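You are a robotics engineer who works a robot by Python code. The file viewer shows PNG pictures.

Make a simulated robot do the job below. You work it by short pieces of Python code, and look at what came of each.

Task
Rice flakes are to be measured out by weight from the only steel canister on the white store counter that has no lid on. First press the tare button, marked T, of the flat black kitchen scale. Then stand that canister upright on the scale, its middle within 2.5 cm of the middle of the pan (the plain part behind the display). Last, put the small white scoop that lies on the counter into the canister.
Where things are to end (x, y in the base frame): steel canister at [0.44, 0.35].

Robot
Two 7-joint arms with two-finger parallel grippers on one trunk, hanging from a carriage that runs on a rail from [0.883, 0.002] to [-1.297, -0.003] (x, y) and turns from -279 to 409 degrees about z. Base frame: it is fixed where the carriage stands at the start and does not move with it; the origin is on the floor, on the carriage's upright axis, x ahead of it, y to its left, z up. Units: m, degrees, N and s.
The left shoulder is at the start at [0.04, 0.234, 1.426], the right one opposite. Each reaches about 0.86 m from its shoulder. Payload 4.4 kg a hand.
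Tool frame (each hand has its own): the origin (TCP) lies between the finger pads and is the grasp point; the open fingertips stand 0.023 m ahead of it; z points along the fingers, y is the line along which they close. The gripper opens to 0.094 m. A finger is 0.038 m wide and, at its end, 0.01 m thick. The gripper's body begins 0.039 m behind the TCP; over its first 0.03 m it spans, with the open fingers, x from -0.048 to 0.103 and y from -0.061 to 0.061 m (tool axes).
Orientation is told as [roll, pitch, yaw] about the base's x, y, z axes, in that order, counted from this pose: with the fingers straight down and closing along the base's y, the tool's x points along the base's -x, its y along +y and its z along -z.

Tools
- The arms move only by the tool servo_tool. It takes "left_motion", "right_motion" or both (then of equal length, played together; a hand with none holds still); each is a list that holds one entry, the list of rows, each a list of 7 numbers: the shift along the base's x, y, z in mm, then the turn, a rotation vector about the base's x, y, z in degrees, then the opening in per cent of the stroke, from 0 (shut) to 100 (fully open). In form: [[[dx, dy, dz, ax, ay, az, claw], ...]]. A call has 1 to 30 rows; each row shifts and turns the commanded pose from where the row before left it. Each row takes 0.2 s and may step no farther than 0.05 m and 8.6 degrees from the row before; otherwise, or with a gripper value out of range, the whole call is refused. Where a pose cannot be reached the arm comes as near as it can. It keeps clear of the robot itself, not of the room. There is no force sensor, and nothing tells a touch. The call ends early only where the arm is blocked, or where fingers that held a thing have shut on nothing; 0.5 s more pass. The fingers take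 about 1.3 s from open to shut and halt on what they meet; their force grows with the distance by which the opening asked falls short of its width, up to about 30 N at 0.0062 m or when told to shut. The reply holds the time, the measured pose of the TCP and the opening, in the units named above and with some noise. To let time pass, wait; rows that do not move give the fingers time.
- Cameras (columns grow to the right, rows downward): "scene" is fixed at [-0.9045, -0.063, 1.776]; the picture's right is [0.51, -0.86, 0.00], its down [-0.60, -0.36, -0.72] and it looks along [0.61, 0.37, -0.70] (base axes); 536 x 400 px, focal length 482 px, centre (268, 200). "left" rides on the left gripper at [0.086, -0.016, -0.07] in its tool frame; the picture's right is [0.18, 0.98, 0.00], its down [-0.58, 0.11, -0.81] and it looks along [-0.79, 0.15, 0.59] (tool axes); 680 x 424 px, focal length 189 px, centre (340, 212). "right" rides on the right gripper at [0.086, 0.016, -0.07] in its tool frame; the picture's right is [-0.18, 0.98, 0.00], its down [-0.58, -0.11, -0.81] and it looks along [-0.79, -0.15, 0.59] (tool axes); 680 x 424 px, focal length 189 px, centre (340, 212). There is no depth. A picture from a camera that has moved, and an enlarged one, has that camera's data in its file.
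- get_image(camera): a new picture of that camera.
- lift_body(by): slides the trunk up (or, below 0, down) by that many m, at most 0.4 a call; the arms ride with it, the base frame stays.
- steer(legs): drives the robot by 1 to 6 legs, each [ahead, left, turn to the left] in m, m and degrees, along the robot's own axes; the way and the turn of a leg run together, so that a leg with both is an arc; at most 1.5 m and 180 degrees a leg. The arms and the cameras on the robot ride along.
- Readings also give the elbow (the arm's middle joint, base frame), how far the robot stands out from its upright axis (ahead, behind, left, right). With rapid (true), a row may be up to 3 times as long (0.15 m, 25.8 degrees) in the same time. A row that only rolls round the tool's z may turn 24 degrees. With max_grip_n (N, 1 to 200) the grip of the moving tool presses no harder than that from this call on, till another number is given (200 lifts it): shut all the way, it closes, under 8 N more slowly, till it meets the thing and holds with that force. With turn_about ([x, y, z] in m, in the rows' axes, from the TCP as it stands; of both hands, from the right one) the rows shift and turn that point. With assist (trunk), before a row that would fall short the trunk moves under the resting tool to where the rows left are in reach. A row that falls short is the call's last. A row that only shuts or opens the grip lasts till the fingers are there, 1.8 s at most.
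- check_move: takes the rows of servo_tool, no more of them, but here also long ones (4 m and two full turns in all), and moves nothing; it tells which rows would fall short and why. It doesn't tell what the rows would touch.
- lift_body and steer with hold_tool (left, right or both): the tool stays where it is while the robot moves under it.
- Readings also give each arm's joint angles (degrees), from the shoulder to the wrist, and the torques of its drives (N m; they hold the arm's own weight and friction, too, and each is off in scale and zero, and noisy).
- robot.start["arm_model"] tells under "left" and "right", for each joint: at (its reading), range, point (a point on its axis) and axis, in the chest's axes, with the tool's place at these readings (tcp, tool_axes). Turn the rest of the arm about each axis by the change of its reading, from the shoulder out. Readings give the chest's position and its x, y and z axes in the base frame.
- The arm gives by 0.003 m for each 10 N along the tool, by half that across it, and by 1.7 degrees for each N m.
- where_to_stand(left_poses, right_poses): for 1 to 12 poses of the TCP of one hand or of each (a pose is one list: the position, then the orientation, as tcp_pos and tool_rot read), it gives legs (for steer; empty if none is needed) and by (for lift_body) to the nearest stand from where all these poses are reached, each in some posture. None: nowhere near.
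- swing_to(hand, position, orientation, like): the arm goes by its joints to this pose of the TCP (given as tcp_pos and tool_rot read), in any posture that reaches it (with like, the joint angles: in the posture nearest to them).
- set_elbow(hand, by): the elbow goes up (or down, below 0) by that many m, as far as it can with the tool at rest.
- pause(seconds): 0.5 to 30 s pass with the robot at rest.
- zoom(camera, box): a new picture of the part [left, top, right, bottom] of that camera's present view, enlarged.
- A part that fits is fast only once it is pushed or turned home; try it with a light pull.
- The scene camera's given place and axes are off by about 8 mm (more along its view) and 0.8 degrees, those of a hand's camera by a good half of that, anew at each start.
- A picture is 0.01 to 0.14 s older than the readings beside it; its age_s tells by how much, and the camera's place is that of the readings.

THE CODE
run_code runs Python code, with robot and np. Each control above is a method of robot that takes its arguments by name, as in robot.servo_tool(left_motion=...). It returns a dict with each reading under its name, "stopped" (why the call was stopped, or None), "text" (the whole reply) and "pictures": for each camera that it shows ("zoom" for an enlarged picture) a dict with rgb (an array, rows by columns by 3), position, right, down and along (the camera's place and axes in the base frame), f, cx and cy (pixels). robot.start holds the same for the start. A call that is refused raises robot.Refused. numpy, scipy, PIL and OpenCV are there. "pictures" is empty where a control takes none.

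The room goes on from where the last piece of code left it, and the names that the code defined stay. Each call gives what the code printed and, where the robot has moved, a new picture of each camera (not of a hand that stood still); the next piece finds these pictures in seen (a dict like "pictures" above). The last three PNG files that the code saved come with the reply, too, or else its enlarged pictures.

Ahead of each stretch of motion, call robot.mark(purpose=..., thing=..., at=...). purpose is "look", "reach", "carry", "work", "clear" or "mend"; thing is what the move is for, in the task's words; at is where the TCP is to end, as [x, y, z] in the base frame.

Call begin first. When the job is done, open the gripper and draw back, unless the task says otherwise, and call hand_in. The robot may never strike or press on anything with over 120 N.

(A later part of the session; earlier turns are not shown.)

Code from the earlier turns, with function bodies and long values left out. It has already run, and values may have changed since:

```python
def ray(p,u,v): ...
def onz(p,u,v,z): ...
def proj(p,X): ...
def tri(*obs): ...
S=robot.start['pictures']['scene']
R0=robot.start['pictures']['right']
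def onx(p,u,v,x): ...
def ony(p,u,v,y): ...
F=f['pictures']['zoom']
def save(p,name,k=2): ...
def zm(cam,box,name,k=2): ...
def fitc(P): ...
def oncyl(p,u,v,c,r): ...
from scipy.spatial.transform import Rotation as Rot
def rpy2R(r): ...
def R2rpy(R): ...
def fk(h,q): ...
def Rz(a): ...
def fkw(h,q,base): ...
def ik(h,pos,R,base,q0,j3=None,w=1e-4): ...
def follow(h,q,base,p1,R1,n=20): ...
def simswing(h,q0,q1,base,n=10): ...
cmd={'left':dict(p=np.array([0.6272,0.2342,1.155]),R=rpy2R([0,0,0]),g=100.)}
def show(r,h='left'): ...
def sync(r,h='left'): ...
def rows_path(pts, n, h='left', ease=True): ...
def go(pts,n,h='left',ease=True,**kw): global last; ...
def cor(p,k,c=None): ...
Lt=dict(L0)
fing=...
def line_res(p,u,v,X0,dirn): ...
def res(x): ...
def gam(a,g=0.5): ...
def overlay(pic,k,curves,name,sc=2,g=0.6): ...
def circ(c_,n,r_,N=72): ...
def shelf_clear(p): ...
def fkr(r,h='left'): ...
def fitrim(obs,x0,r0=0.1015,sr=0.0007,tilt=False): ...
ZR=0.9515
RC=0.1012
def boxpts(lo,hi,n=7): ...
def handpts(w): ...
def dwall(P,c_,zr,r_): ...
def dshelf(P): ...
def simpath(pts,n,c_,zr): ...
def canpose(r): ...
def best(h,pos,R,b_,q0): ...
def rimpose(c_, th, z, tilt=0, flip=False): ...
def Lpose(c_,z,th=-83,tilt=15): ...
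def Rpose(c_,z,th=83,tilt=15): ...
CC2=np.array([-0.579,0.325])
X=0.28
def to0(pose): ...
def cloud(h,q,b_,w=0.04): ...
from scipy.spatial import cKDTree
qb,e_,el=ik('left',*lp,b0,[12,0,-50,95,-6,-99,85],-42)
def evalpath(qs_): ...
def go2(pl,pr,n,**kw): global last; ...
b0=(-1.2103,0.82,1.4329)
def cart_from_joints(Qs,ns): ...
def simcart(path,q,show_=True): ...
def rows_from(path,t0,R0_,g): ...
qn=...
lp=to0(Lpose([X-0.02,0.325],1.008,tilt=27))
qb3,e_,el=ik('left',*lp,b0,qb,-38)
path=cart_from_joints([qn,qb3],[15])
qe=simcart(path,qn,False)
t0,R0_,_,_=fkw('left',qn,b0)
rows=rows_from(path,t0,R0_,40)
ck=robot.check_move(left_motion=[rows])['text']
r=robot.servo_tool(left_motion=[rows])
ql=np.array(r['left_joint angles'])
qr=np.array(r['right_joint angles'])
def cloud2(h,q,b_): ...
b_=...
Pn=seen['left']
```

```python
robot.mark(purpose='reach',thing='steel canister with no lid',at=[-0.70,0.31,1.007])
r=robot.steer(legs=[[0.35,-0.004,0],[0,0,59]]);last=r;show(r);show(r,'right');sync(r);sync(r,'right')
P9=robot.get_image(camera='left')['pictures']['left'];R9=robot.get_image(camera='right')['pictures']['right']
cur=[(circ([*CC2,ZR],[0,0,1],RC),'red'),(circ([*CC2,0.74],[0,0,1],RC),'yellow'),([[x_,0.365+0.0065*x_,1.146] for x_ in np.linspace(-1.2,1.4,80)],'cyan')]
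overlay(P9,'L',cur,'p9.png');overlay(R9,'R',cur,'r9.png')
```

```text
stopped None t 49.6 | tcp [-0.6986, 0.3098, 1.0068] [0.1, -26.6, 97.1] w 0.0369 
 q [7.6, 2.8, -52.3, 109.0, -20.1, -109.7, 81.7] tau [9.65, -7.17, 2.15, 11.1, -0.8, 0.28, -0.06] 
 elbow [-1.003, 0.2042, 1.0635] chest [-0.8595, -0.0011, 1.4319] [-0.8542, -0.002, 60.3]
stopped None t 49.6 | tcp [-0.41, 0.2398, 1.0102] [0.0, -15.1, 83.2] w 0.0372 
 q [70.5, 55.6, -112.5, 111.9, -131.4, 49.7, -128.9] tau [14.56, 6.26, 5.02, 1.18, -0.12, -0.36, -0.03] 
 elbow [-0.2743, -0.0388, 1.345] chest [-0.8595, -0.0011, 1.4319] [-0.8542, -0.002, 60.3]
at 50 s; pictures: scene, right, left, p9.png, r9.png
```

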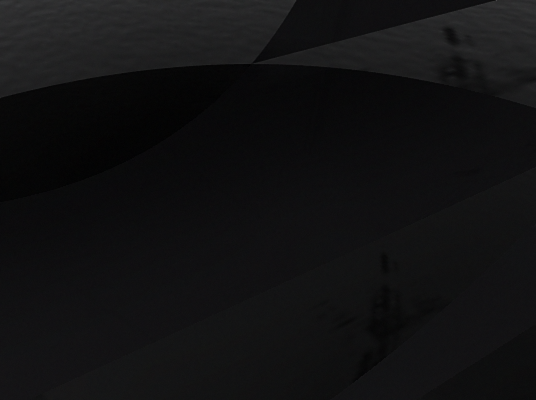

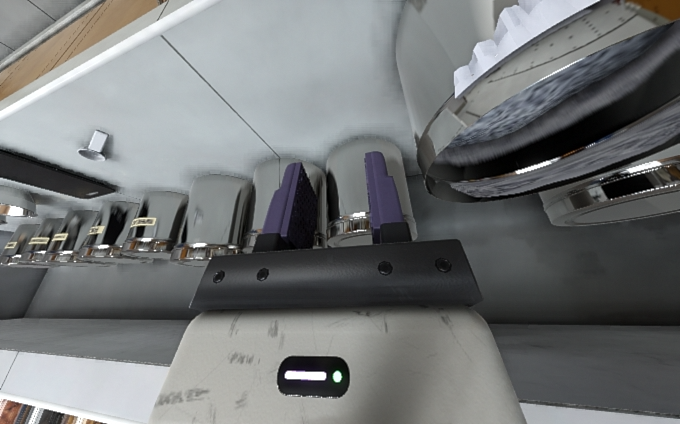

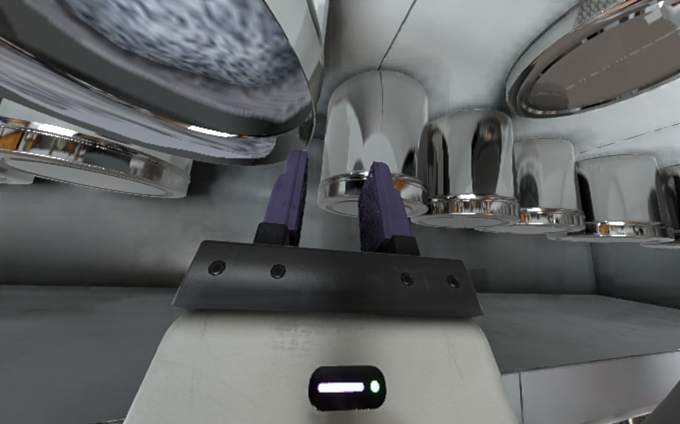

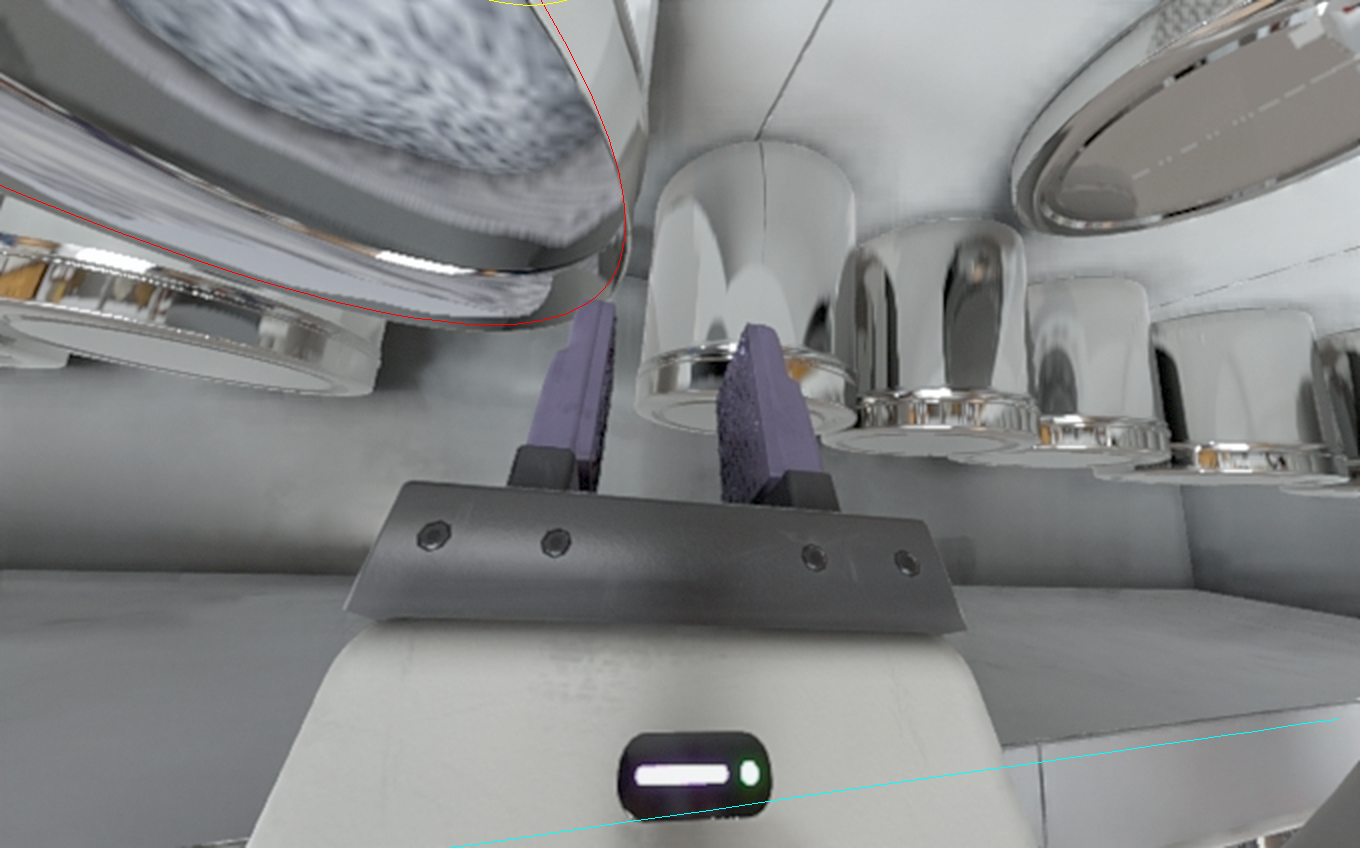

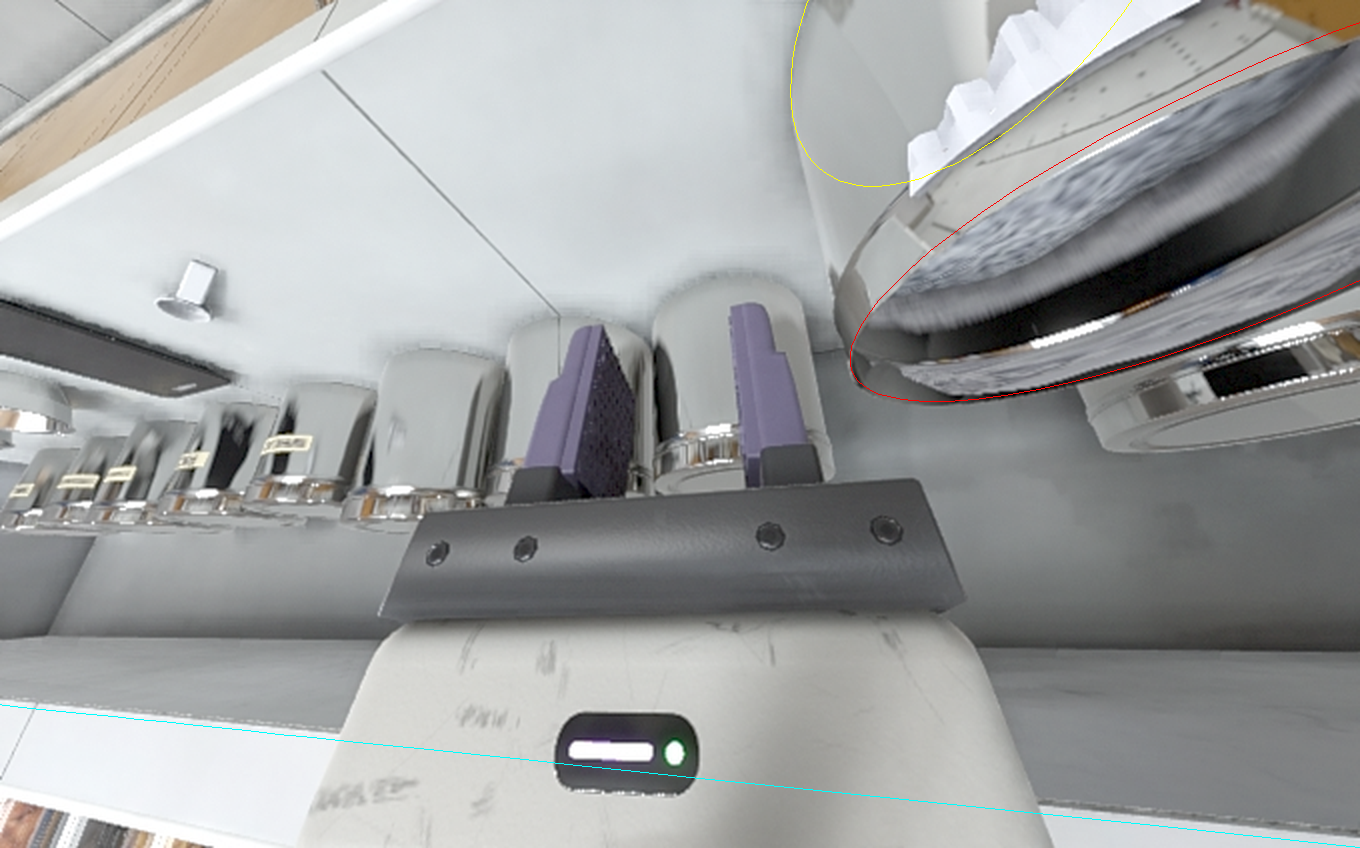

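```python
rl9=[(530,2),(570,60),(603,125),(622,190),(627,245),(560,326),(490,332),(400,325),(300,299),(200,268),(100,231),(3,194)]
rr9=[(1355,42),(1260,77),(1160,120),(1060,172),(970,225),(900,281),(860,330),(852,365),(880,398),(950,405),(1050,392),(1150,366),(1260,327),(1355,289)]
fL=fitrim([(P9,'L',rl9,0.004)],[-0.58,0.33,0.952,0.1012],r0=0.1012,sr=0.0003);fR=fitrim([(R9,'R',rr9,0.004)],[-0.58,0.33,0.952,0.1012],r0=0.1012,sr=0.0003);print(fL,fR)
# right camera against its own finger corners
Rr_=rpy2R(robot.start['right_tool_rot']);Mt=Rr_.T@np.array([R0['right'],R0['down'],R0['along']]).T
Rt=dict(R0);Rt.update(position=np.array([0.086,0.016,-0.07]),right=Mt[:,0],down=Mt[:,1],along=Mt[:,2])
print(proj(cor(Rt,'R'),[f_[0] for f_ in fing])*2,[(518,339),(565,407),(833,292),(818,372)])
print(proj(cor(Lt,'L'),[f_[0] for f_ in fing])*2,[(320+u/2,260+v/2) for _,(u,v) in fing])
def sim2(pl,pr,n,cfun=None):
    b_=(last['chest position'][0],np.degrees(np.arctan2(last['chest axes'][0][1],last['chest axes'][0][0])),last['chest position'][2])
    q={h:np.array(last[h+'_joint angles']) for h in('left','right')};W={'left':rows_path(pl,n)[1],'right':rows_path(pr,n,'right')[1]}
    for i in range(n+1):
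        Pc={};s=''
        for h in q:
            w_=W[h][i];R=Rot.from_rotvec(w_[3:6]).as_matrix()@cmd[h]['R'];q[h],e_,el=ik(h,w_[:3],R,b_,q[h],w=1e-3);Pc[h]=cloud(h,q[h],b_)
            hp=handpts(w_[6]*0.00094);hp['cam']=boxpts([-.018]*3,[.018]*3)+[0.089,-0.016 if h=='left' else 0.016,-0.072]
            s+=f" {h[0]} {q[h].round(0)} sh {dshelf(cloud2(h,q[h],b_)):.3f} "+(str([round(float(dwall(v@R.T+w_[:3],*cfun,RC)),3) for v in hp.values()]) if cfun else '')
        print(s,'LR',cKDTree(Pc['left']).query(Pc['right'])[0].min().round(3))
cL=fL[0][:2];cR=fR[0][:2];cm=(cL+cR)/2
pl=[(*Lpose(cm,0.992,tilt=18),40),(*Lpose(cm,0.927,tilt=13),35)];pr=[(*Rpose(cm,0.995,tilt=14),40),(*Rpose(cm,0.927,tilt=13),35)]
sim2(pl,pr,9,(cm,ZR))
```

```text
(array([-0.5809,  0.3275,  0.9541,  0.1012]), np.float64(1.121835003820418), array([0.0004, 0.0008, 0.0004, 0.0003])) (array([-0.5783,  0.3274,  0.9533,  0.1012]), np.float64(1.0696829538508774), array([0.0007, 0.0008, 0.0006, 0.0003]))
[[516.9731 326.6889]
 [567.4644 403.6974]
 [834.9394 280.0732]
 [818.4333 375.3361]] [(518, 339), (565, 407), (833, 292), (818, 372)]
[[511.8918 286.5989]
 [531.1563 380.9879]
 [835.3707 335.2101]
 [785.3525 410.662 ]] [(509.5, 288.5), (529.5, 378.5), (835.5, 336.0), (788.0, 410.0)]
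 l [   7.    3.  -53.  109.  -20. -110.   82.] sh 0.071 [0.046, 0.026, 0.077, 0.073] r [  70.   56. -113.  112. -132.   50. -129.] sh 0.112 [0.069, 0.109, 0.106, 0.141] LR 0.169
 l [   8.    2.  -52.  108.  -19. -110.   82.] sh 0.067 [0.043, 0.026, 0.077, 0.073] r [  70.   54. -112.  112. -132.   51. -128.] sh 0.101 [0.058, 0.097, 0.1, 0.131] LR 0.155
 l [   8.    1.  -50.  107.  -17. -109.   81.] sh 0.059 [0.036, 0.025, 0.076, 0.072] r [  70.   50. -111.  111. -131.   52. -126.] sh 0.083 [0.043, 0.079, 0.091, 0.114] LR 0.131
 l [   8.   -0.  -49.  105.  -14. -109.   80.] sh 0.050 [0.027, 0.025, 0.073, 0.07] r [  70.   46. -111.  109. -131.   54. -124.] sh 0.061 [0.028, 0.057, 0.085, 0.098] LR 0.104
 l [   8.   -0.  -47.  104.  -12. -107.   80.] sh 0.044 [0.021, 0.022, 0.066, 0.066] r [  69.   42. -110.  107. -130.   55. -122.] sh 0.043 [0.025, 0.037, 0.081, 0.086] LR 0.085
 l [   8.   -0.  -46.  102.  -11. -106.   80.] sh 0.041 [0.018, 0.018, 0.056, 0.057] r [  69.   40. -110.  105. -130.   55. -122.] sh 0.034 [0.026, 0.026, 0.075, 0.078] LR 0.078
 l [   7.   -0.  -46.  100.   -9. -103.   80.] sh 0.041 [0.017, 0.015, 0.042, 0.045] r [  68.   39. -110.  103. -131.   54. -122.] sh 0.033 [0.019, 0.019, 0.062, 0.065] LR 0.078
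 l [   7.   -0.  -45.   98.   -9. -101.   80.] sh 0.044 [0.016, 0.015, 0.027, 0.032] r [  66.   38. -111.  100. -131.   52. -123.] sh 0.036 [0.015, 0.017, 0.04, 0.044] LR 0.078
 l [  7.  -0. -45.  96.  -8. -99.  81.] sh 0.048 [0.016, 0.014, 0.015, 0.02] r [  64.   37. -111.   96. -132.   50. -123.] sh 0.044 [0.014, 0.016, 0.019, 0.025] LR 0.077
 l [  7.  -0. -45.  95.  -8. -98.  81.] sh 0.052 [0.016, 0.014, 0.007, 0.013] r [  63.   36. -111.   94. -132.   49. -123.] sh 0.052 [0.014, 0.016, 0.007, 0.013] LR 0.077
at 50 s; pictures: none, as the robot has not moved
```

```python
cl=cm+[-0.0005,0];cr=cm+[0.0005,0]
pl=[(*Lpose(cl,0.992,-82,18),40),(*Lpose(cl,0.929,-82,14),25)];pr=[(*Rpose(cr,0.995,82,14),40),(*Rpose(cr,0.929,82,14),25)]
robot.mark(purpose='reach',thing='steel canister with no lid',at=[float(v) for v in pr[-1][0]])
r=go2(pl,pr,8);print(pl[-1][0],pr[-1][0])
P10=robot.get_image(camera='left')['pictures']['left'];R10=robot.get_image(camera='right')['pictures']['right']
cur=[(circ([*cm,0.953],[0,0,1],RC),'red'),(circ([*cm,0.74],[0,0,1],RC),'yellow')]
overlay(P10,'L',cur,'p9.png');overlay(R10,'R',cur,'r9.png')
```

```text
stopped None t 51.7 | tcp [-0.6793, 0.3149, 0.9292] [0.0, -14.2, 97.9] w 0.0235 
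 q [6.6, -0.3, -45.5, 94.7, -9.6, -97.8, 81.8] tau [10.63, -8.66, 1.83, 12.69, -0.4, 0.33, -0.23] 
 elbow [-0.9872, 0.1932, 1.0626] chest [-0.8593, -0.0012, 1.4319] [-0.8542, -0.002, 60.3]
stopped None t 51.7 | tcp [-0.4797, 0.3143, 0.9288] [0.0, -13.9, 81.9] w 0.0232 
 q [61.8, 36.4, -110.0, 95.0, -134.2, 49.8, -121.8] tau [16.52, 5.34, 4.9, 1.69, -0.14, -0.28, -0.05] 
 elbow [-0.3248, 0.0593, 1.2717] chest [-0.8593, -0.0012, 1.4319] [-0.8542, -0.002, 60.3]
[-0.6794  0.3135  0.929 ] [-0.4798  0.3135  0.929 ]
at 52 s; pictures: scene, right, left, p9.png, r9.png
```

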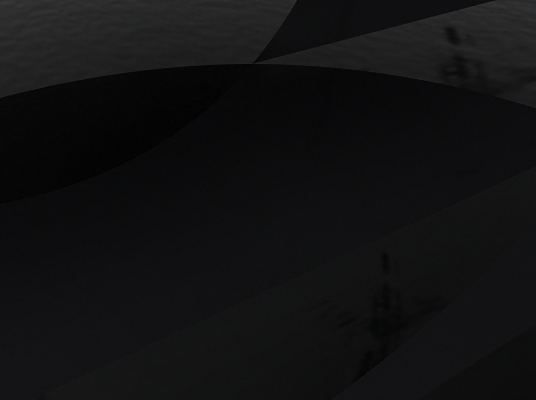

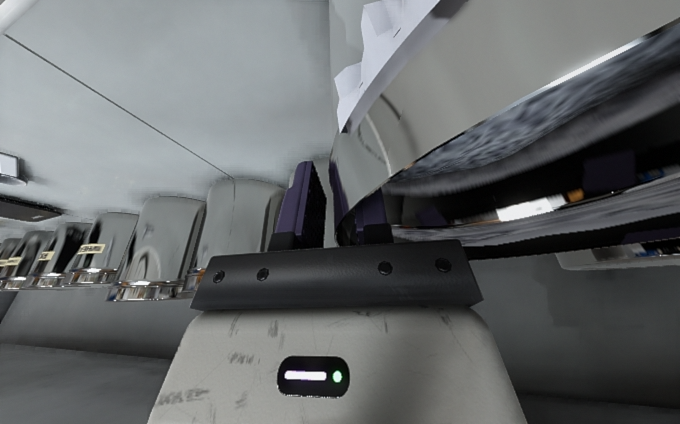

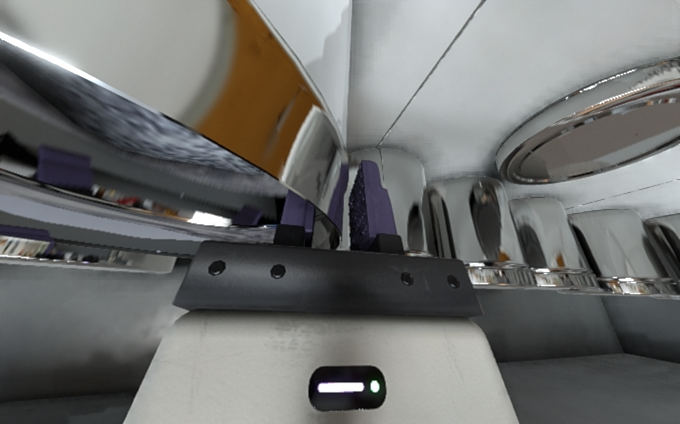

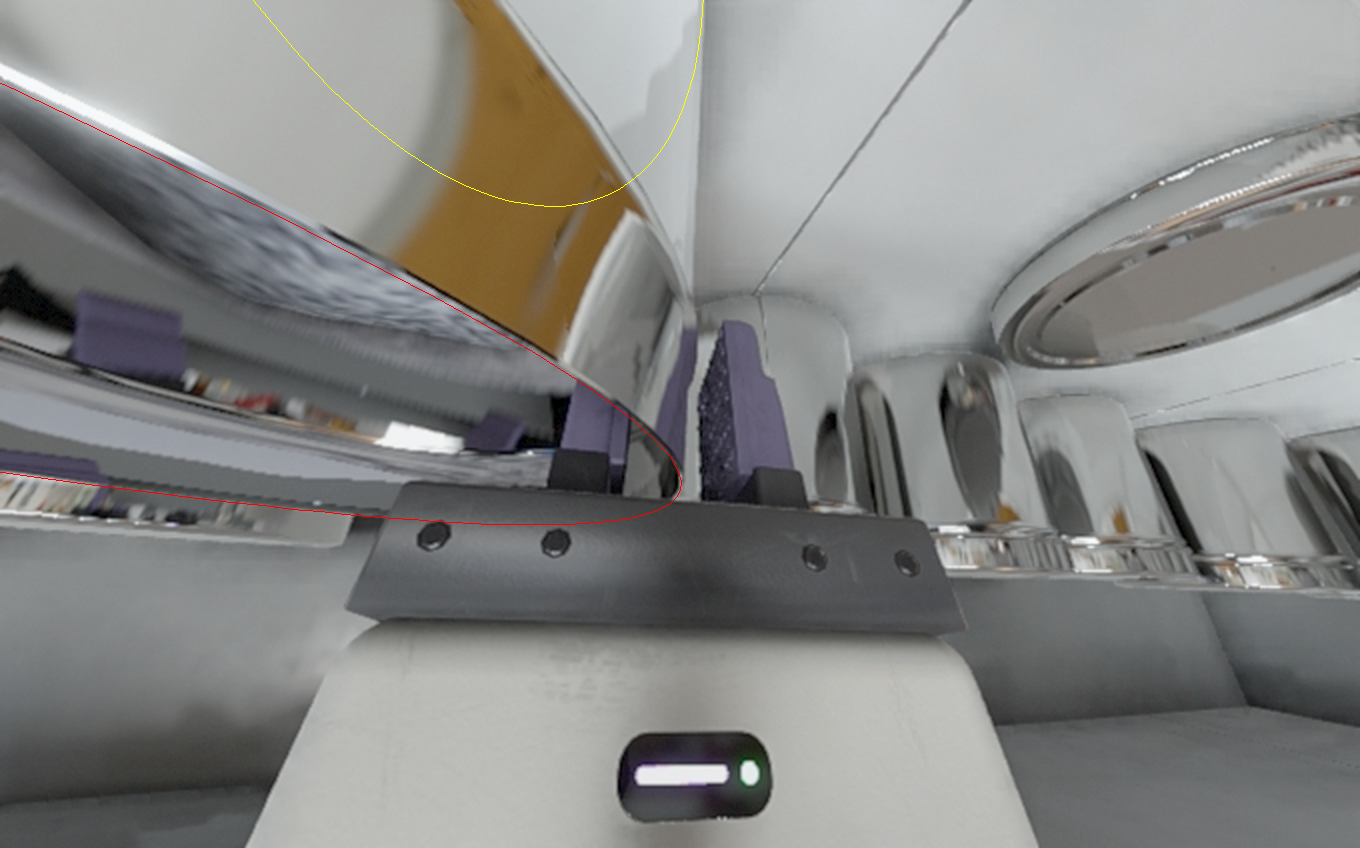

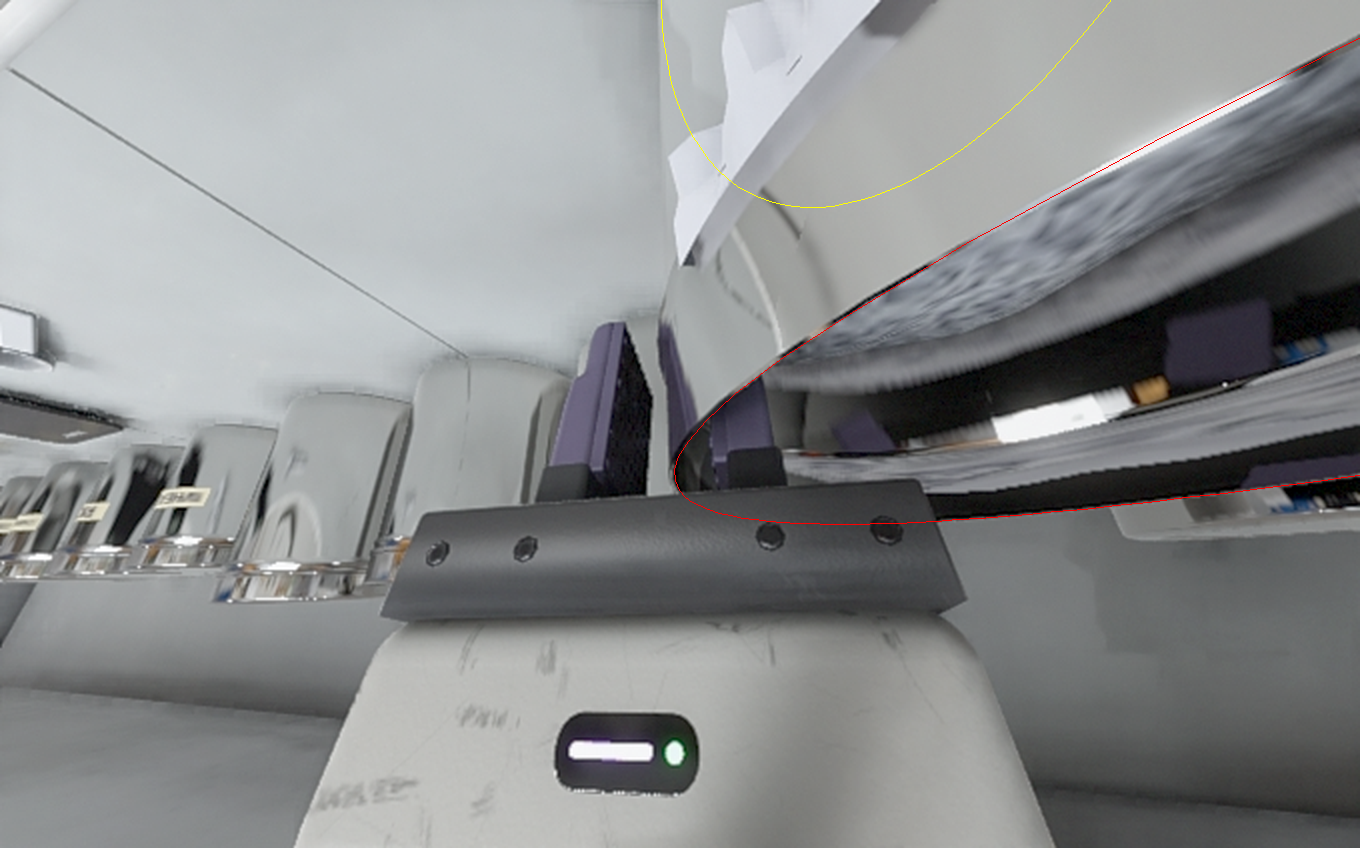

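```python
r=robot.servo_tool(left_motion=[[[1.5,0,0,0,0,0,16],[0,0,0,0,0,0,0]]],right_motion=[[[-1.5,0,0,0,0,0,16],[0,0,0,0,0,0,0]]]);last=r;show(r);show(r,'right');rG2=r
if r['left_gripper_width']>0.003 and r['right_gripper_width']>0.003:
    robot.mark(purpose='carry',thing='steel canister with no lid',at=[0.537,0.338,0.947])
    r=robot.lift_body(by=0.055);last=r;show(r);show(r,'right')
def can2(r):
    return (np.array(r['left_tcp_pos'])+r['right_tcp_pos'])/2-(np.array(rG2['left_tcp_pos'])+rG2['right_tcp_pos'])/2+[*cm,0.953]
c_=can2(r);print(c_)
P11=robot.get_image(camera='left')['pictures']['left'];R11=robot.get_image(camera='right')['pictures']['right']
cur=[(circ(c_,[0,0,1],RC),'red'),(circ(c_-[0,0,0.213],[0,0,1],RC),'yellow')]
overlay(P11,'L',cur,'p9.png');overlay(R11,'R',cur,'r9.png')
for nm,pts in dict(n1=[(430,930),(480,931),(540,905),(580,860),(590,820)],n2=[(590,757),(640,760),(690,738),(725,700),(730,670)],n3=[(735,612),(780,610),(825,590),(848,550)],wheat=[(855,477),(890,475),(920,460),(937,430)],rice=[(950,380),(985,376),(1010,360),(1020,340)]).items():
    print(nm,fitc([onz(cor(S,'S'),u/3,v/3,0.74) for u,v in pts])[:2])
print('scoop',tri((cor(R9,'R'),184/2,309/2),(cor(F,'S'),545/2,267/2)),tri((cor(R9,'R'),205/2,264/2),(cor(F,'S'),485/2,577/2)))
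```

```text
stopped None t 52.5 | tcp [-0.6772, 0.3141, 0.9288] [-0.1, -14.0, 97.6] w 0.008 
 q [6.8, -0.5, -45.7, 94.5, -9.5, -97.6, 81.5] tau [10.17, -6.72, 2.19, 10.64, -0.76, -0.24, 0.07] 
 elbow [-0.9875, 0.1953, 1.0627] chest [-0.8598, -0.0013, 1.4319] [-0.8543, -0.002, 60.3]
stopped None t 52.5 | tcp [-0.4831, 0.3135, 0.9284] [0.1, -13.9, 82.2] w 0.0044 
 q [61.8, 36.2, -110.0, 95.3, -134.2, 50.0, -121.7] tau [17.28, 7.63, 4.76, -1.53, -0.41, 0.23, -0.01] 
 elbow [-0.3256, 0.0572, 1.2726] chest [-0.8598, -0.0013, 1.4319] [-0.8543, -0.002, 60.3]
stopped None t 53.8 | tcp [-0.6786, 0.3106, 0.9796] [0.1, -13.7, 97.2] w 0.008 
 q [6.8, -0.4, -45.8, 93.7, -9.2, -97.1, 81.5] tau [14.3, -6.87, 4.08, 15.3, -1.49, -0.48, 0.35] 
 elbow [-0.9888, 0.1923, 1.1192] chest [-0.8596, -0.0033, 1.4868] [-0.8542, -0.002, 60.3]
stopped None t 53.8 | tcp [-0.4846, 0.3103, 0.9776] [0.3, -13.1, 81.9] w 0.0044 
 q [61.9, 35.8, -110.9, 94.5, -133.7, 49.3, -121.5] tau [21.88, 8.87, 6.46, -0.01, -0.6, 0.18, -0.15] 
 elbow [-0.3304, 0.0612, 1.3277] chest [-0.8596, -0.0033, 1.4868] [-0.8542, -0.002, 60.3]
[-0.581   0.3241  1.003 ]
n1 (array([-0.3788,  0.5802]), np.float64(0.10310885177037954))
n2 (array([-0.1583,  0.5746]), np.float64(0.10270042291365984))
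n3 (array([0.0718, 0.573 ]), np.float64(0.10287176338744362))
wheat (array([0.3141, 0.5784]), np.float64(0.09226041090181035))
rice (array([0.5405, 0.5813]), np.float64(0.09698000298307163))
scoop (array([0.2011, 0.3192, 0.7495]), [0.003224944628984207, 0.0032249446289841287]) (array([0.1098, 0.2911, 0.7373]), [0.003640462418354781, 0.0036404624183545525])
at 54 s; pictures: scene, right, left, p9.png, r9.png
```

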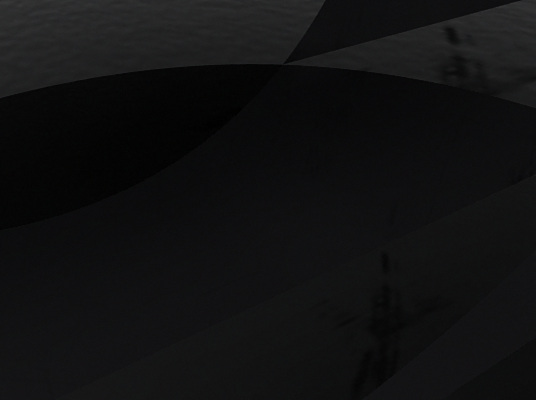

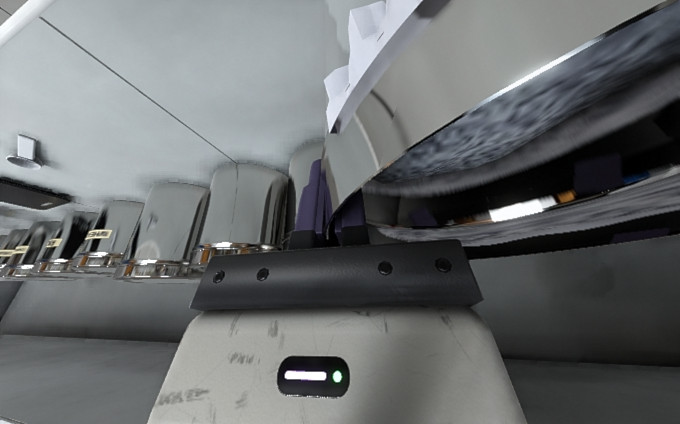

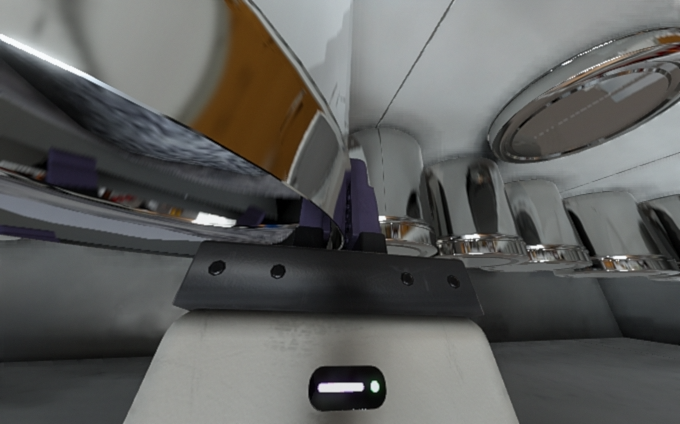

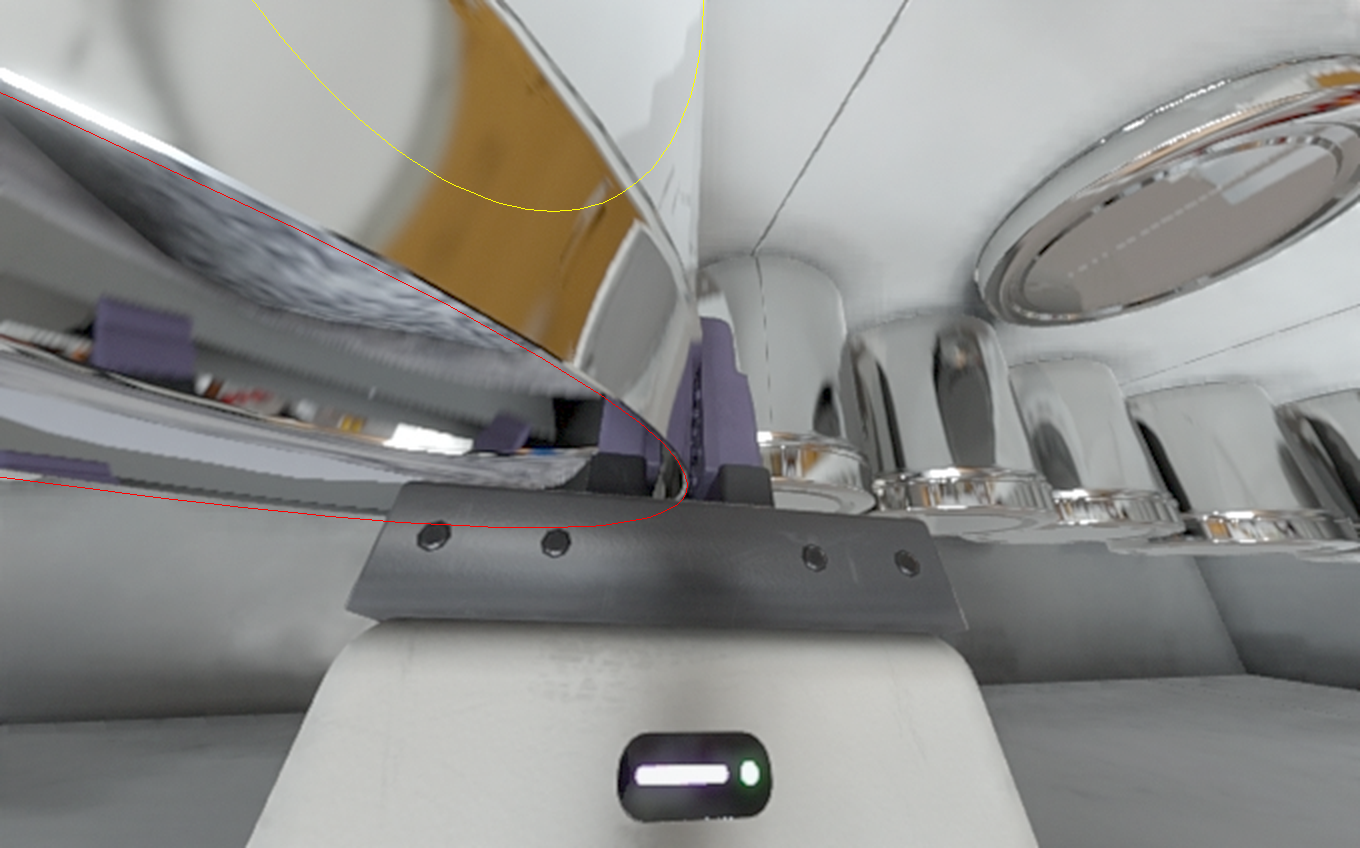

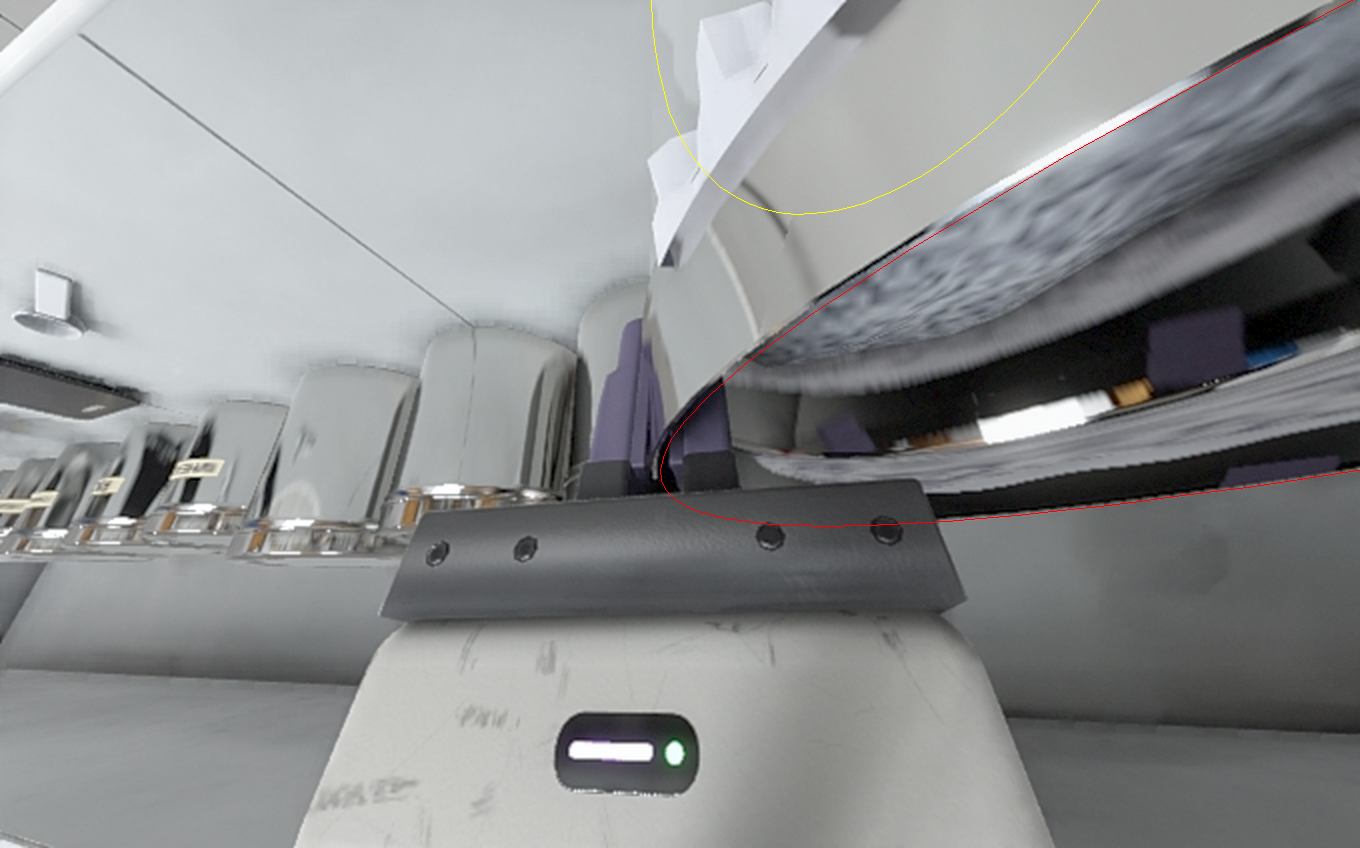

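```python
a_=np.radians(last['robot x, y, heading'][2]-0.13);d_=0.436-c_[0]
robot.mark(purpose='carry',thing='steel canister with no lid',at=[0.533,0.313,0.978])
r=robot.steer(legs=[[float(d_*np.cos(a_)),float(-d_*np.sin(a_)),0]]);last=r;show(r);show(r,'right')
c_=can2(r);print(c_)
P12=robot.get_image(camera='left')['pictures']['left'];R12=robot.get_image(camera='right')['pictures']['right']
SCL=np.array([[0.5242,0.4384,0.758],[0.5291,0.2243,0.758],[0.358,0.2223,0.758],[0.3542,0.4385,0.758],[0.5242,0.4384,0.758]])
cur=[(circ(c_,[0,0,1],RC),'red'),(circ(c_-[0,0,0.213],[0,0,1],RC),'yellow'),(SCL,'cyan'),(circ([0.3141,0.5784,0.74],[0,0,1],0.092),'lime'),(circ([0.5405,0.5813,0.74],[0,0,1],0.097),'lime')]
S12=robot.zoom(camera='scene',box=[285,50,455,180])['pictures']['zoom']
overlay(P12,'L',cur,'p9.png');overlay(R12,'R',cur,'r9.png');overlay(S12,'S',cur,'s9.png',g=0.8)
```

```text
stopped None t 59.2 | tcp [0.3216, 0.3108, 0.9782] [0.1, -13.8, 96.0] w 0.008 
 q [6.8, -0.4, -45.8, 93.7, -9.2, -97.0, 81.5] tau [14.57, -7.12, 3.96, 15.18, -1.63, -0.35, 0.22] 
 elbow [0.0052, 0.1945, 1.117] chest [0.131, -0.0007, 1.4877] [0.1326, 0.0025, 59.0]
stopped None t 59.2 | tcp [0.5145, 0.3038, 0.9799] [0.2, -13.2, 80.7] w 0.0044 
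 q [62.0, 35.7, -110.9, 94.5, -133.7, 49.4, -121.5] tau [21.08, 8.43, 6.49, 0.31, -0.58, 0.09, -0.12] 
 elbow [0.6633, 0.051, 1.3296] chest [0.131, -0.0007, 1.4877] [0.1326, 0.0025, 59.0]
[0.4186 0.3209 1.0034]
at 59 s; pictures: scene, right, left, p9.png, r9.png, s9.png
```

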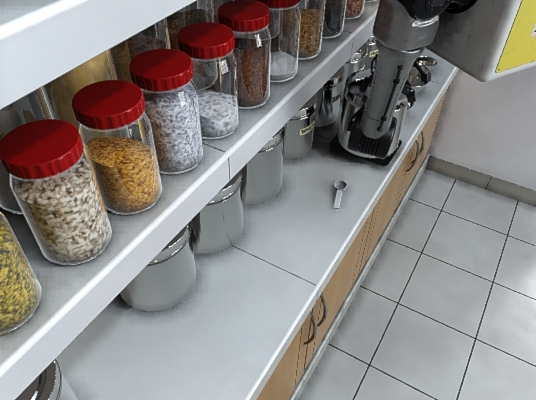

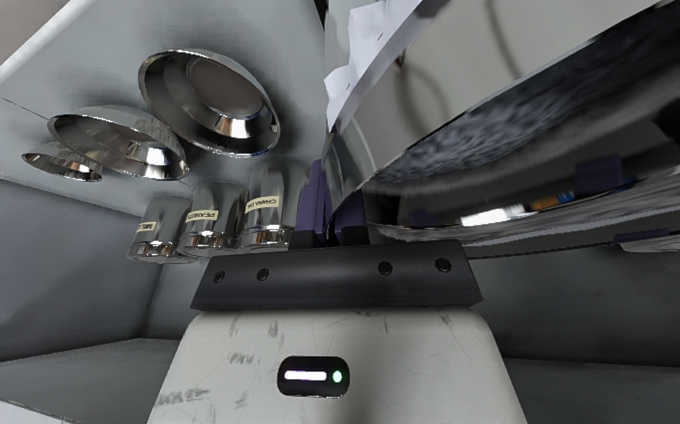

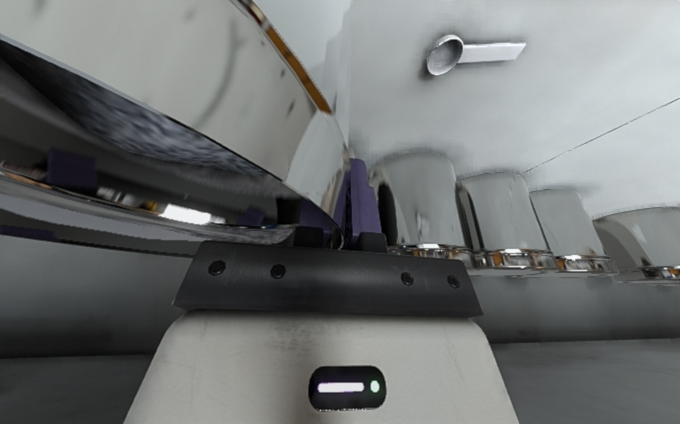

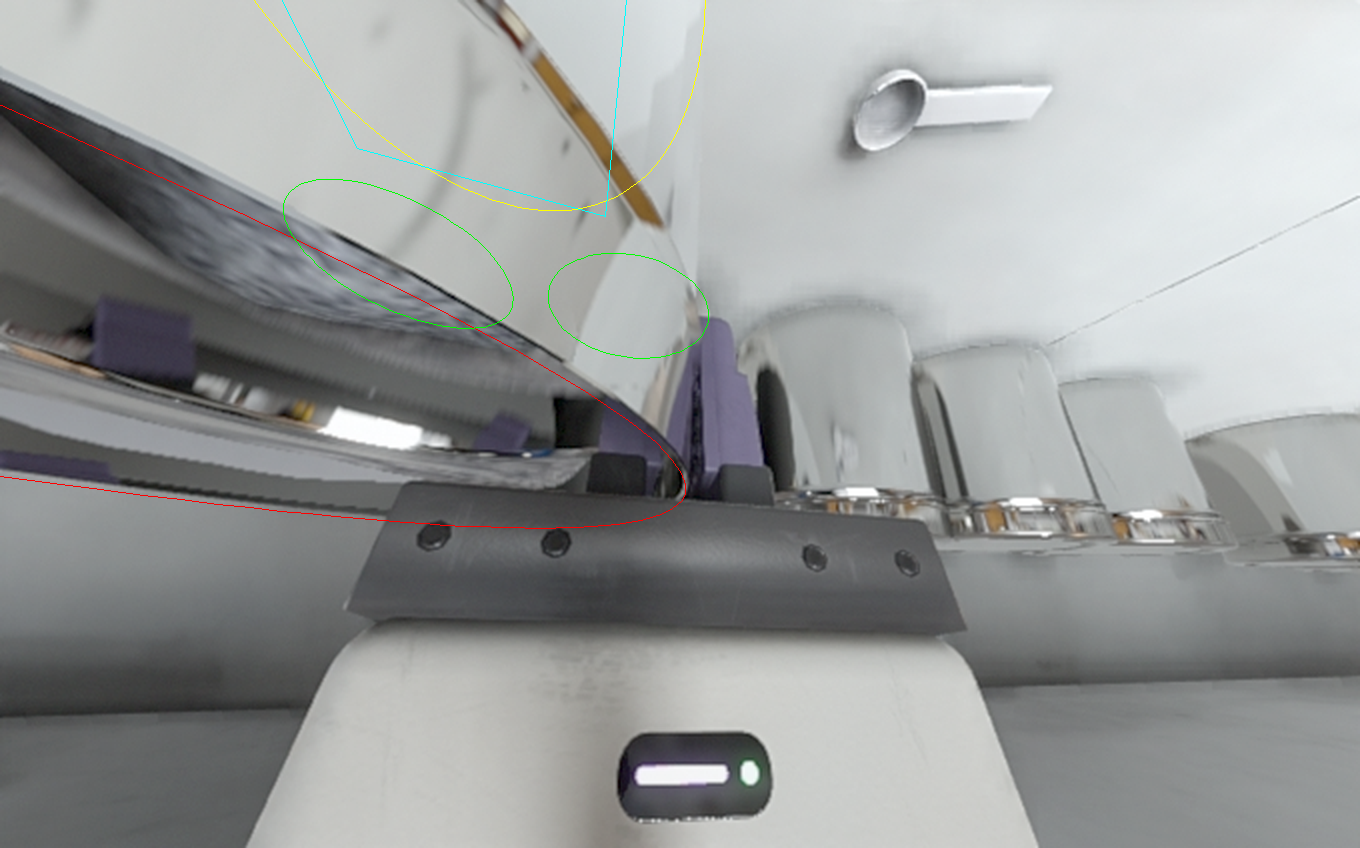

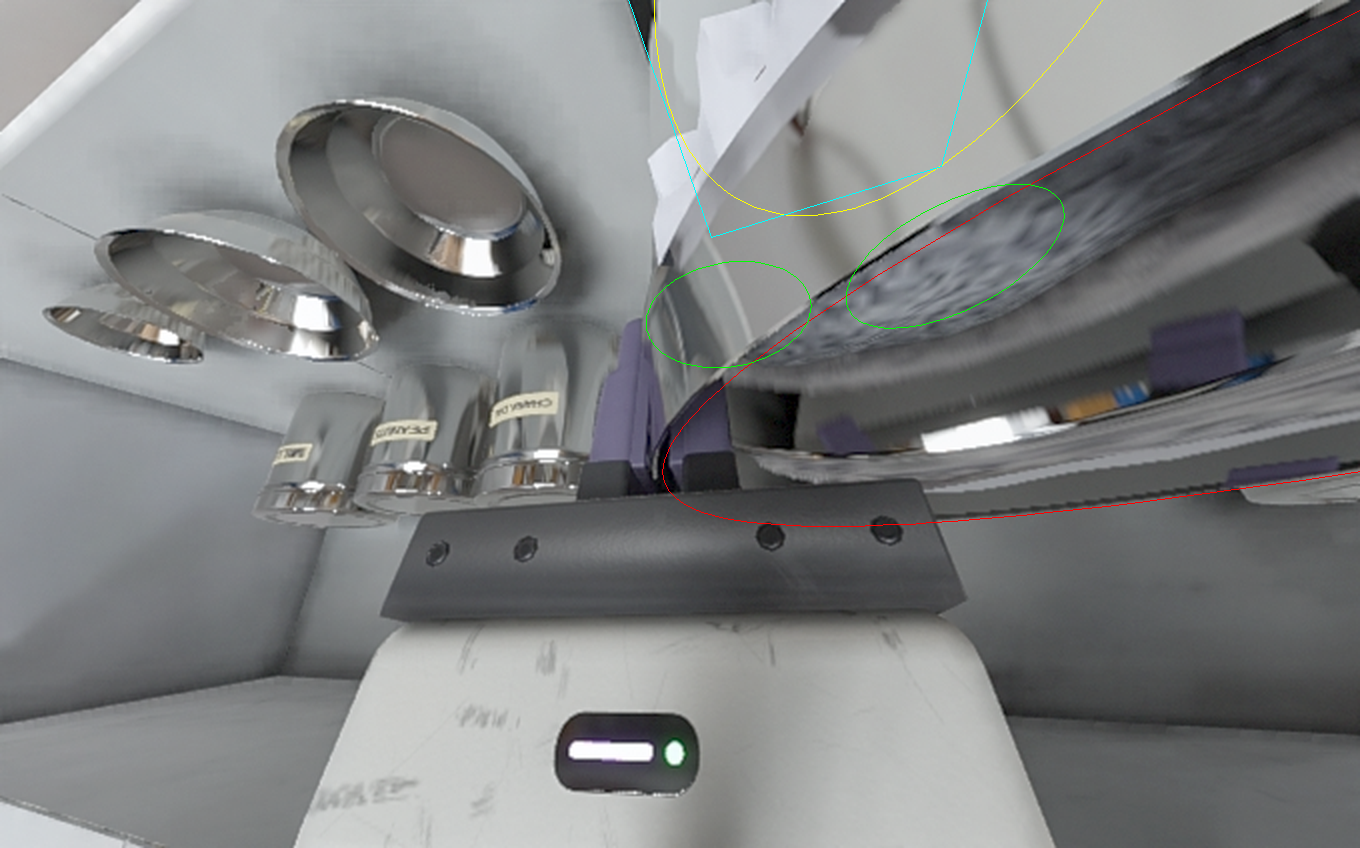

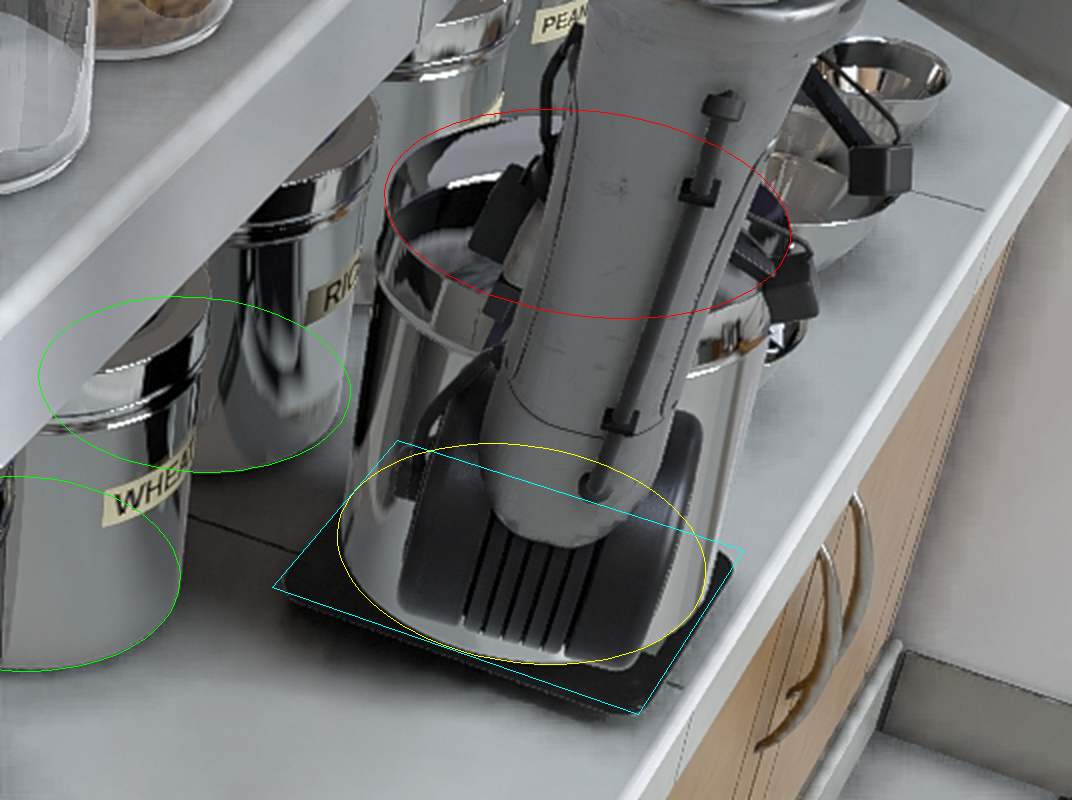

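```python
SP=robot.zoom(camera='left',box=[405,10,545,97])['pictures']['zoom']
sync(last);sync(last,'right');cmd['left']['g']=cmd['right']['g']=0
dl=[np.array([0.019,0.031,-0.019]),np.array([0.0205,0.0335,-0.028]),np.array([0.0205,0.0335,-0.0385])]
pl=[(cmd['left']['p']+d_,cmd['left']['R'],0) for d_ in dl];pr=[(cmd['right']['p']+d_,cmd['right']['R'],0) for d_ in dl]
sim2(pl,pr,5)
robot.mark(purpose='carry',thing='steel canister with no lid',at=[float(v) for v in pr[-1][0]])
r=go2(pl,pr,9)
c_=can2(r);print(c_)
cur=[(circ(c_,[0,0,1],RC),'red'),(circ([0.441,0.35,0.758],[0,0,1],RC),'yellow'),(SCL,'cyan'),(circ([0.4965,0.246,0.761],[0,0,1],0.009),'lime')]
S13=robot.zoom(camera='scene',box=[305,70,435,170])['pictures']['zoom'];R13=robot.get_image(camera='right')['pictures']['right']
overlay(R13,'R',cur,'r9.png');overlay(S13,'S',cur,'s9.png',g=0.8);save(SP,'sp.png')
```

```text
l [  7.  -1. -46.  93.  -9. -97.  82.] sh 0.041  r [  62.   36. -111.   95. -134.   49. -122.] sh 0.043  LR 0.07
 l [  8.  -1. -45.  92.  -9. -96.  81.] sh 0.033  r [  62.   35. -111.   93. -132.   49. -123.] sh 0.035  LR 0.07
 l [ 10.  -2. -45.  88.  -8. -94.  81.] sh 0.023  r [  62.   34. -111.   89. -130.   47. -126.] sh 0.024  LR 0.07
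 l [ 11.  -2. -44.  85.  -7. -92.  81.] sh 0.017  r [  62.   32. -111.   85. -128.   45. -128.] sh 0.019  LR 0.07
 l [ 11.  -2. -44.  82.  -7. -90.  81.] sh 0.019  r [  61.   31. -111.   82. -128.   44. -129.] sh 0.022  LR 0.07
 l [ 11.  -2. -44.  80.  -7. -88.  81.] sh 0.023  r [  60.   30. -111.   80. -128.   43. -129.] sh 0.027  LR 0.07
stopped None t 61.3 | tcp [0.3431, 0.3439, 0.9462] [0.0, -13.9, 95.9] w 0.008 
 q [11.0, -2.5, -43.6, 81.9, -7.9, -89.3, 80.3] tau [13.6, -9.19, 1.8, 11.89, -0.53, 1.09, -0.02] 
 elbow [0.0324, 0.2157, 1.1239] chest [0.132, 0.0, 1.4887] [0.1327, 0.0025, 59.0]
stopped None t 61.3 | tcp [0.5371, 0.3394, 0.9483] [0.2, -13.1, 80.7] w 0.0043 
 q [60.5, 30.5, -110.8, 81.1, -127.2, 43.7, -129.5] tau [16.71, 2.55, 4.97, 1.21, -0.11, -0.8, -0.08] 
 elbow [0.6438, 0.0747, 1.3099] chest [0.132, 0.0, 1.4887] [0.1327, 0.0025, 59.0]
[0.4407 0.3553 0.9717]
at 61 s; pictures: scene, right, left, r9.png, s9.png, sp.png
```

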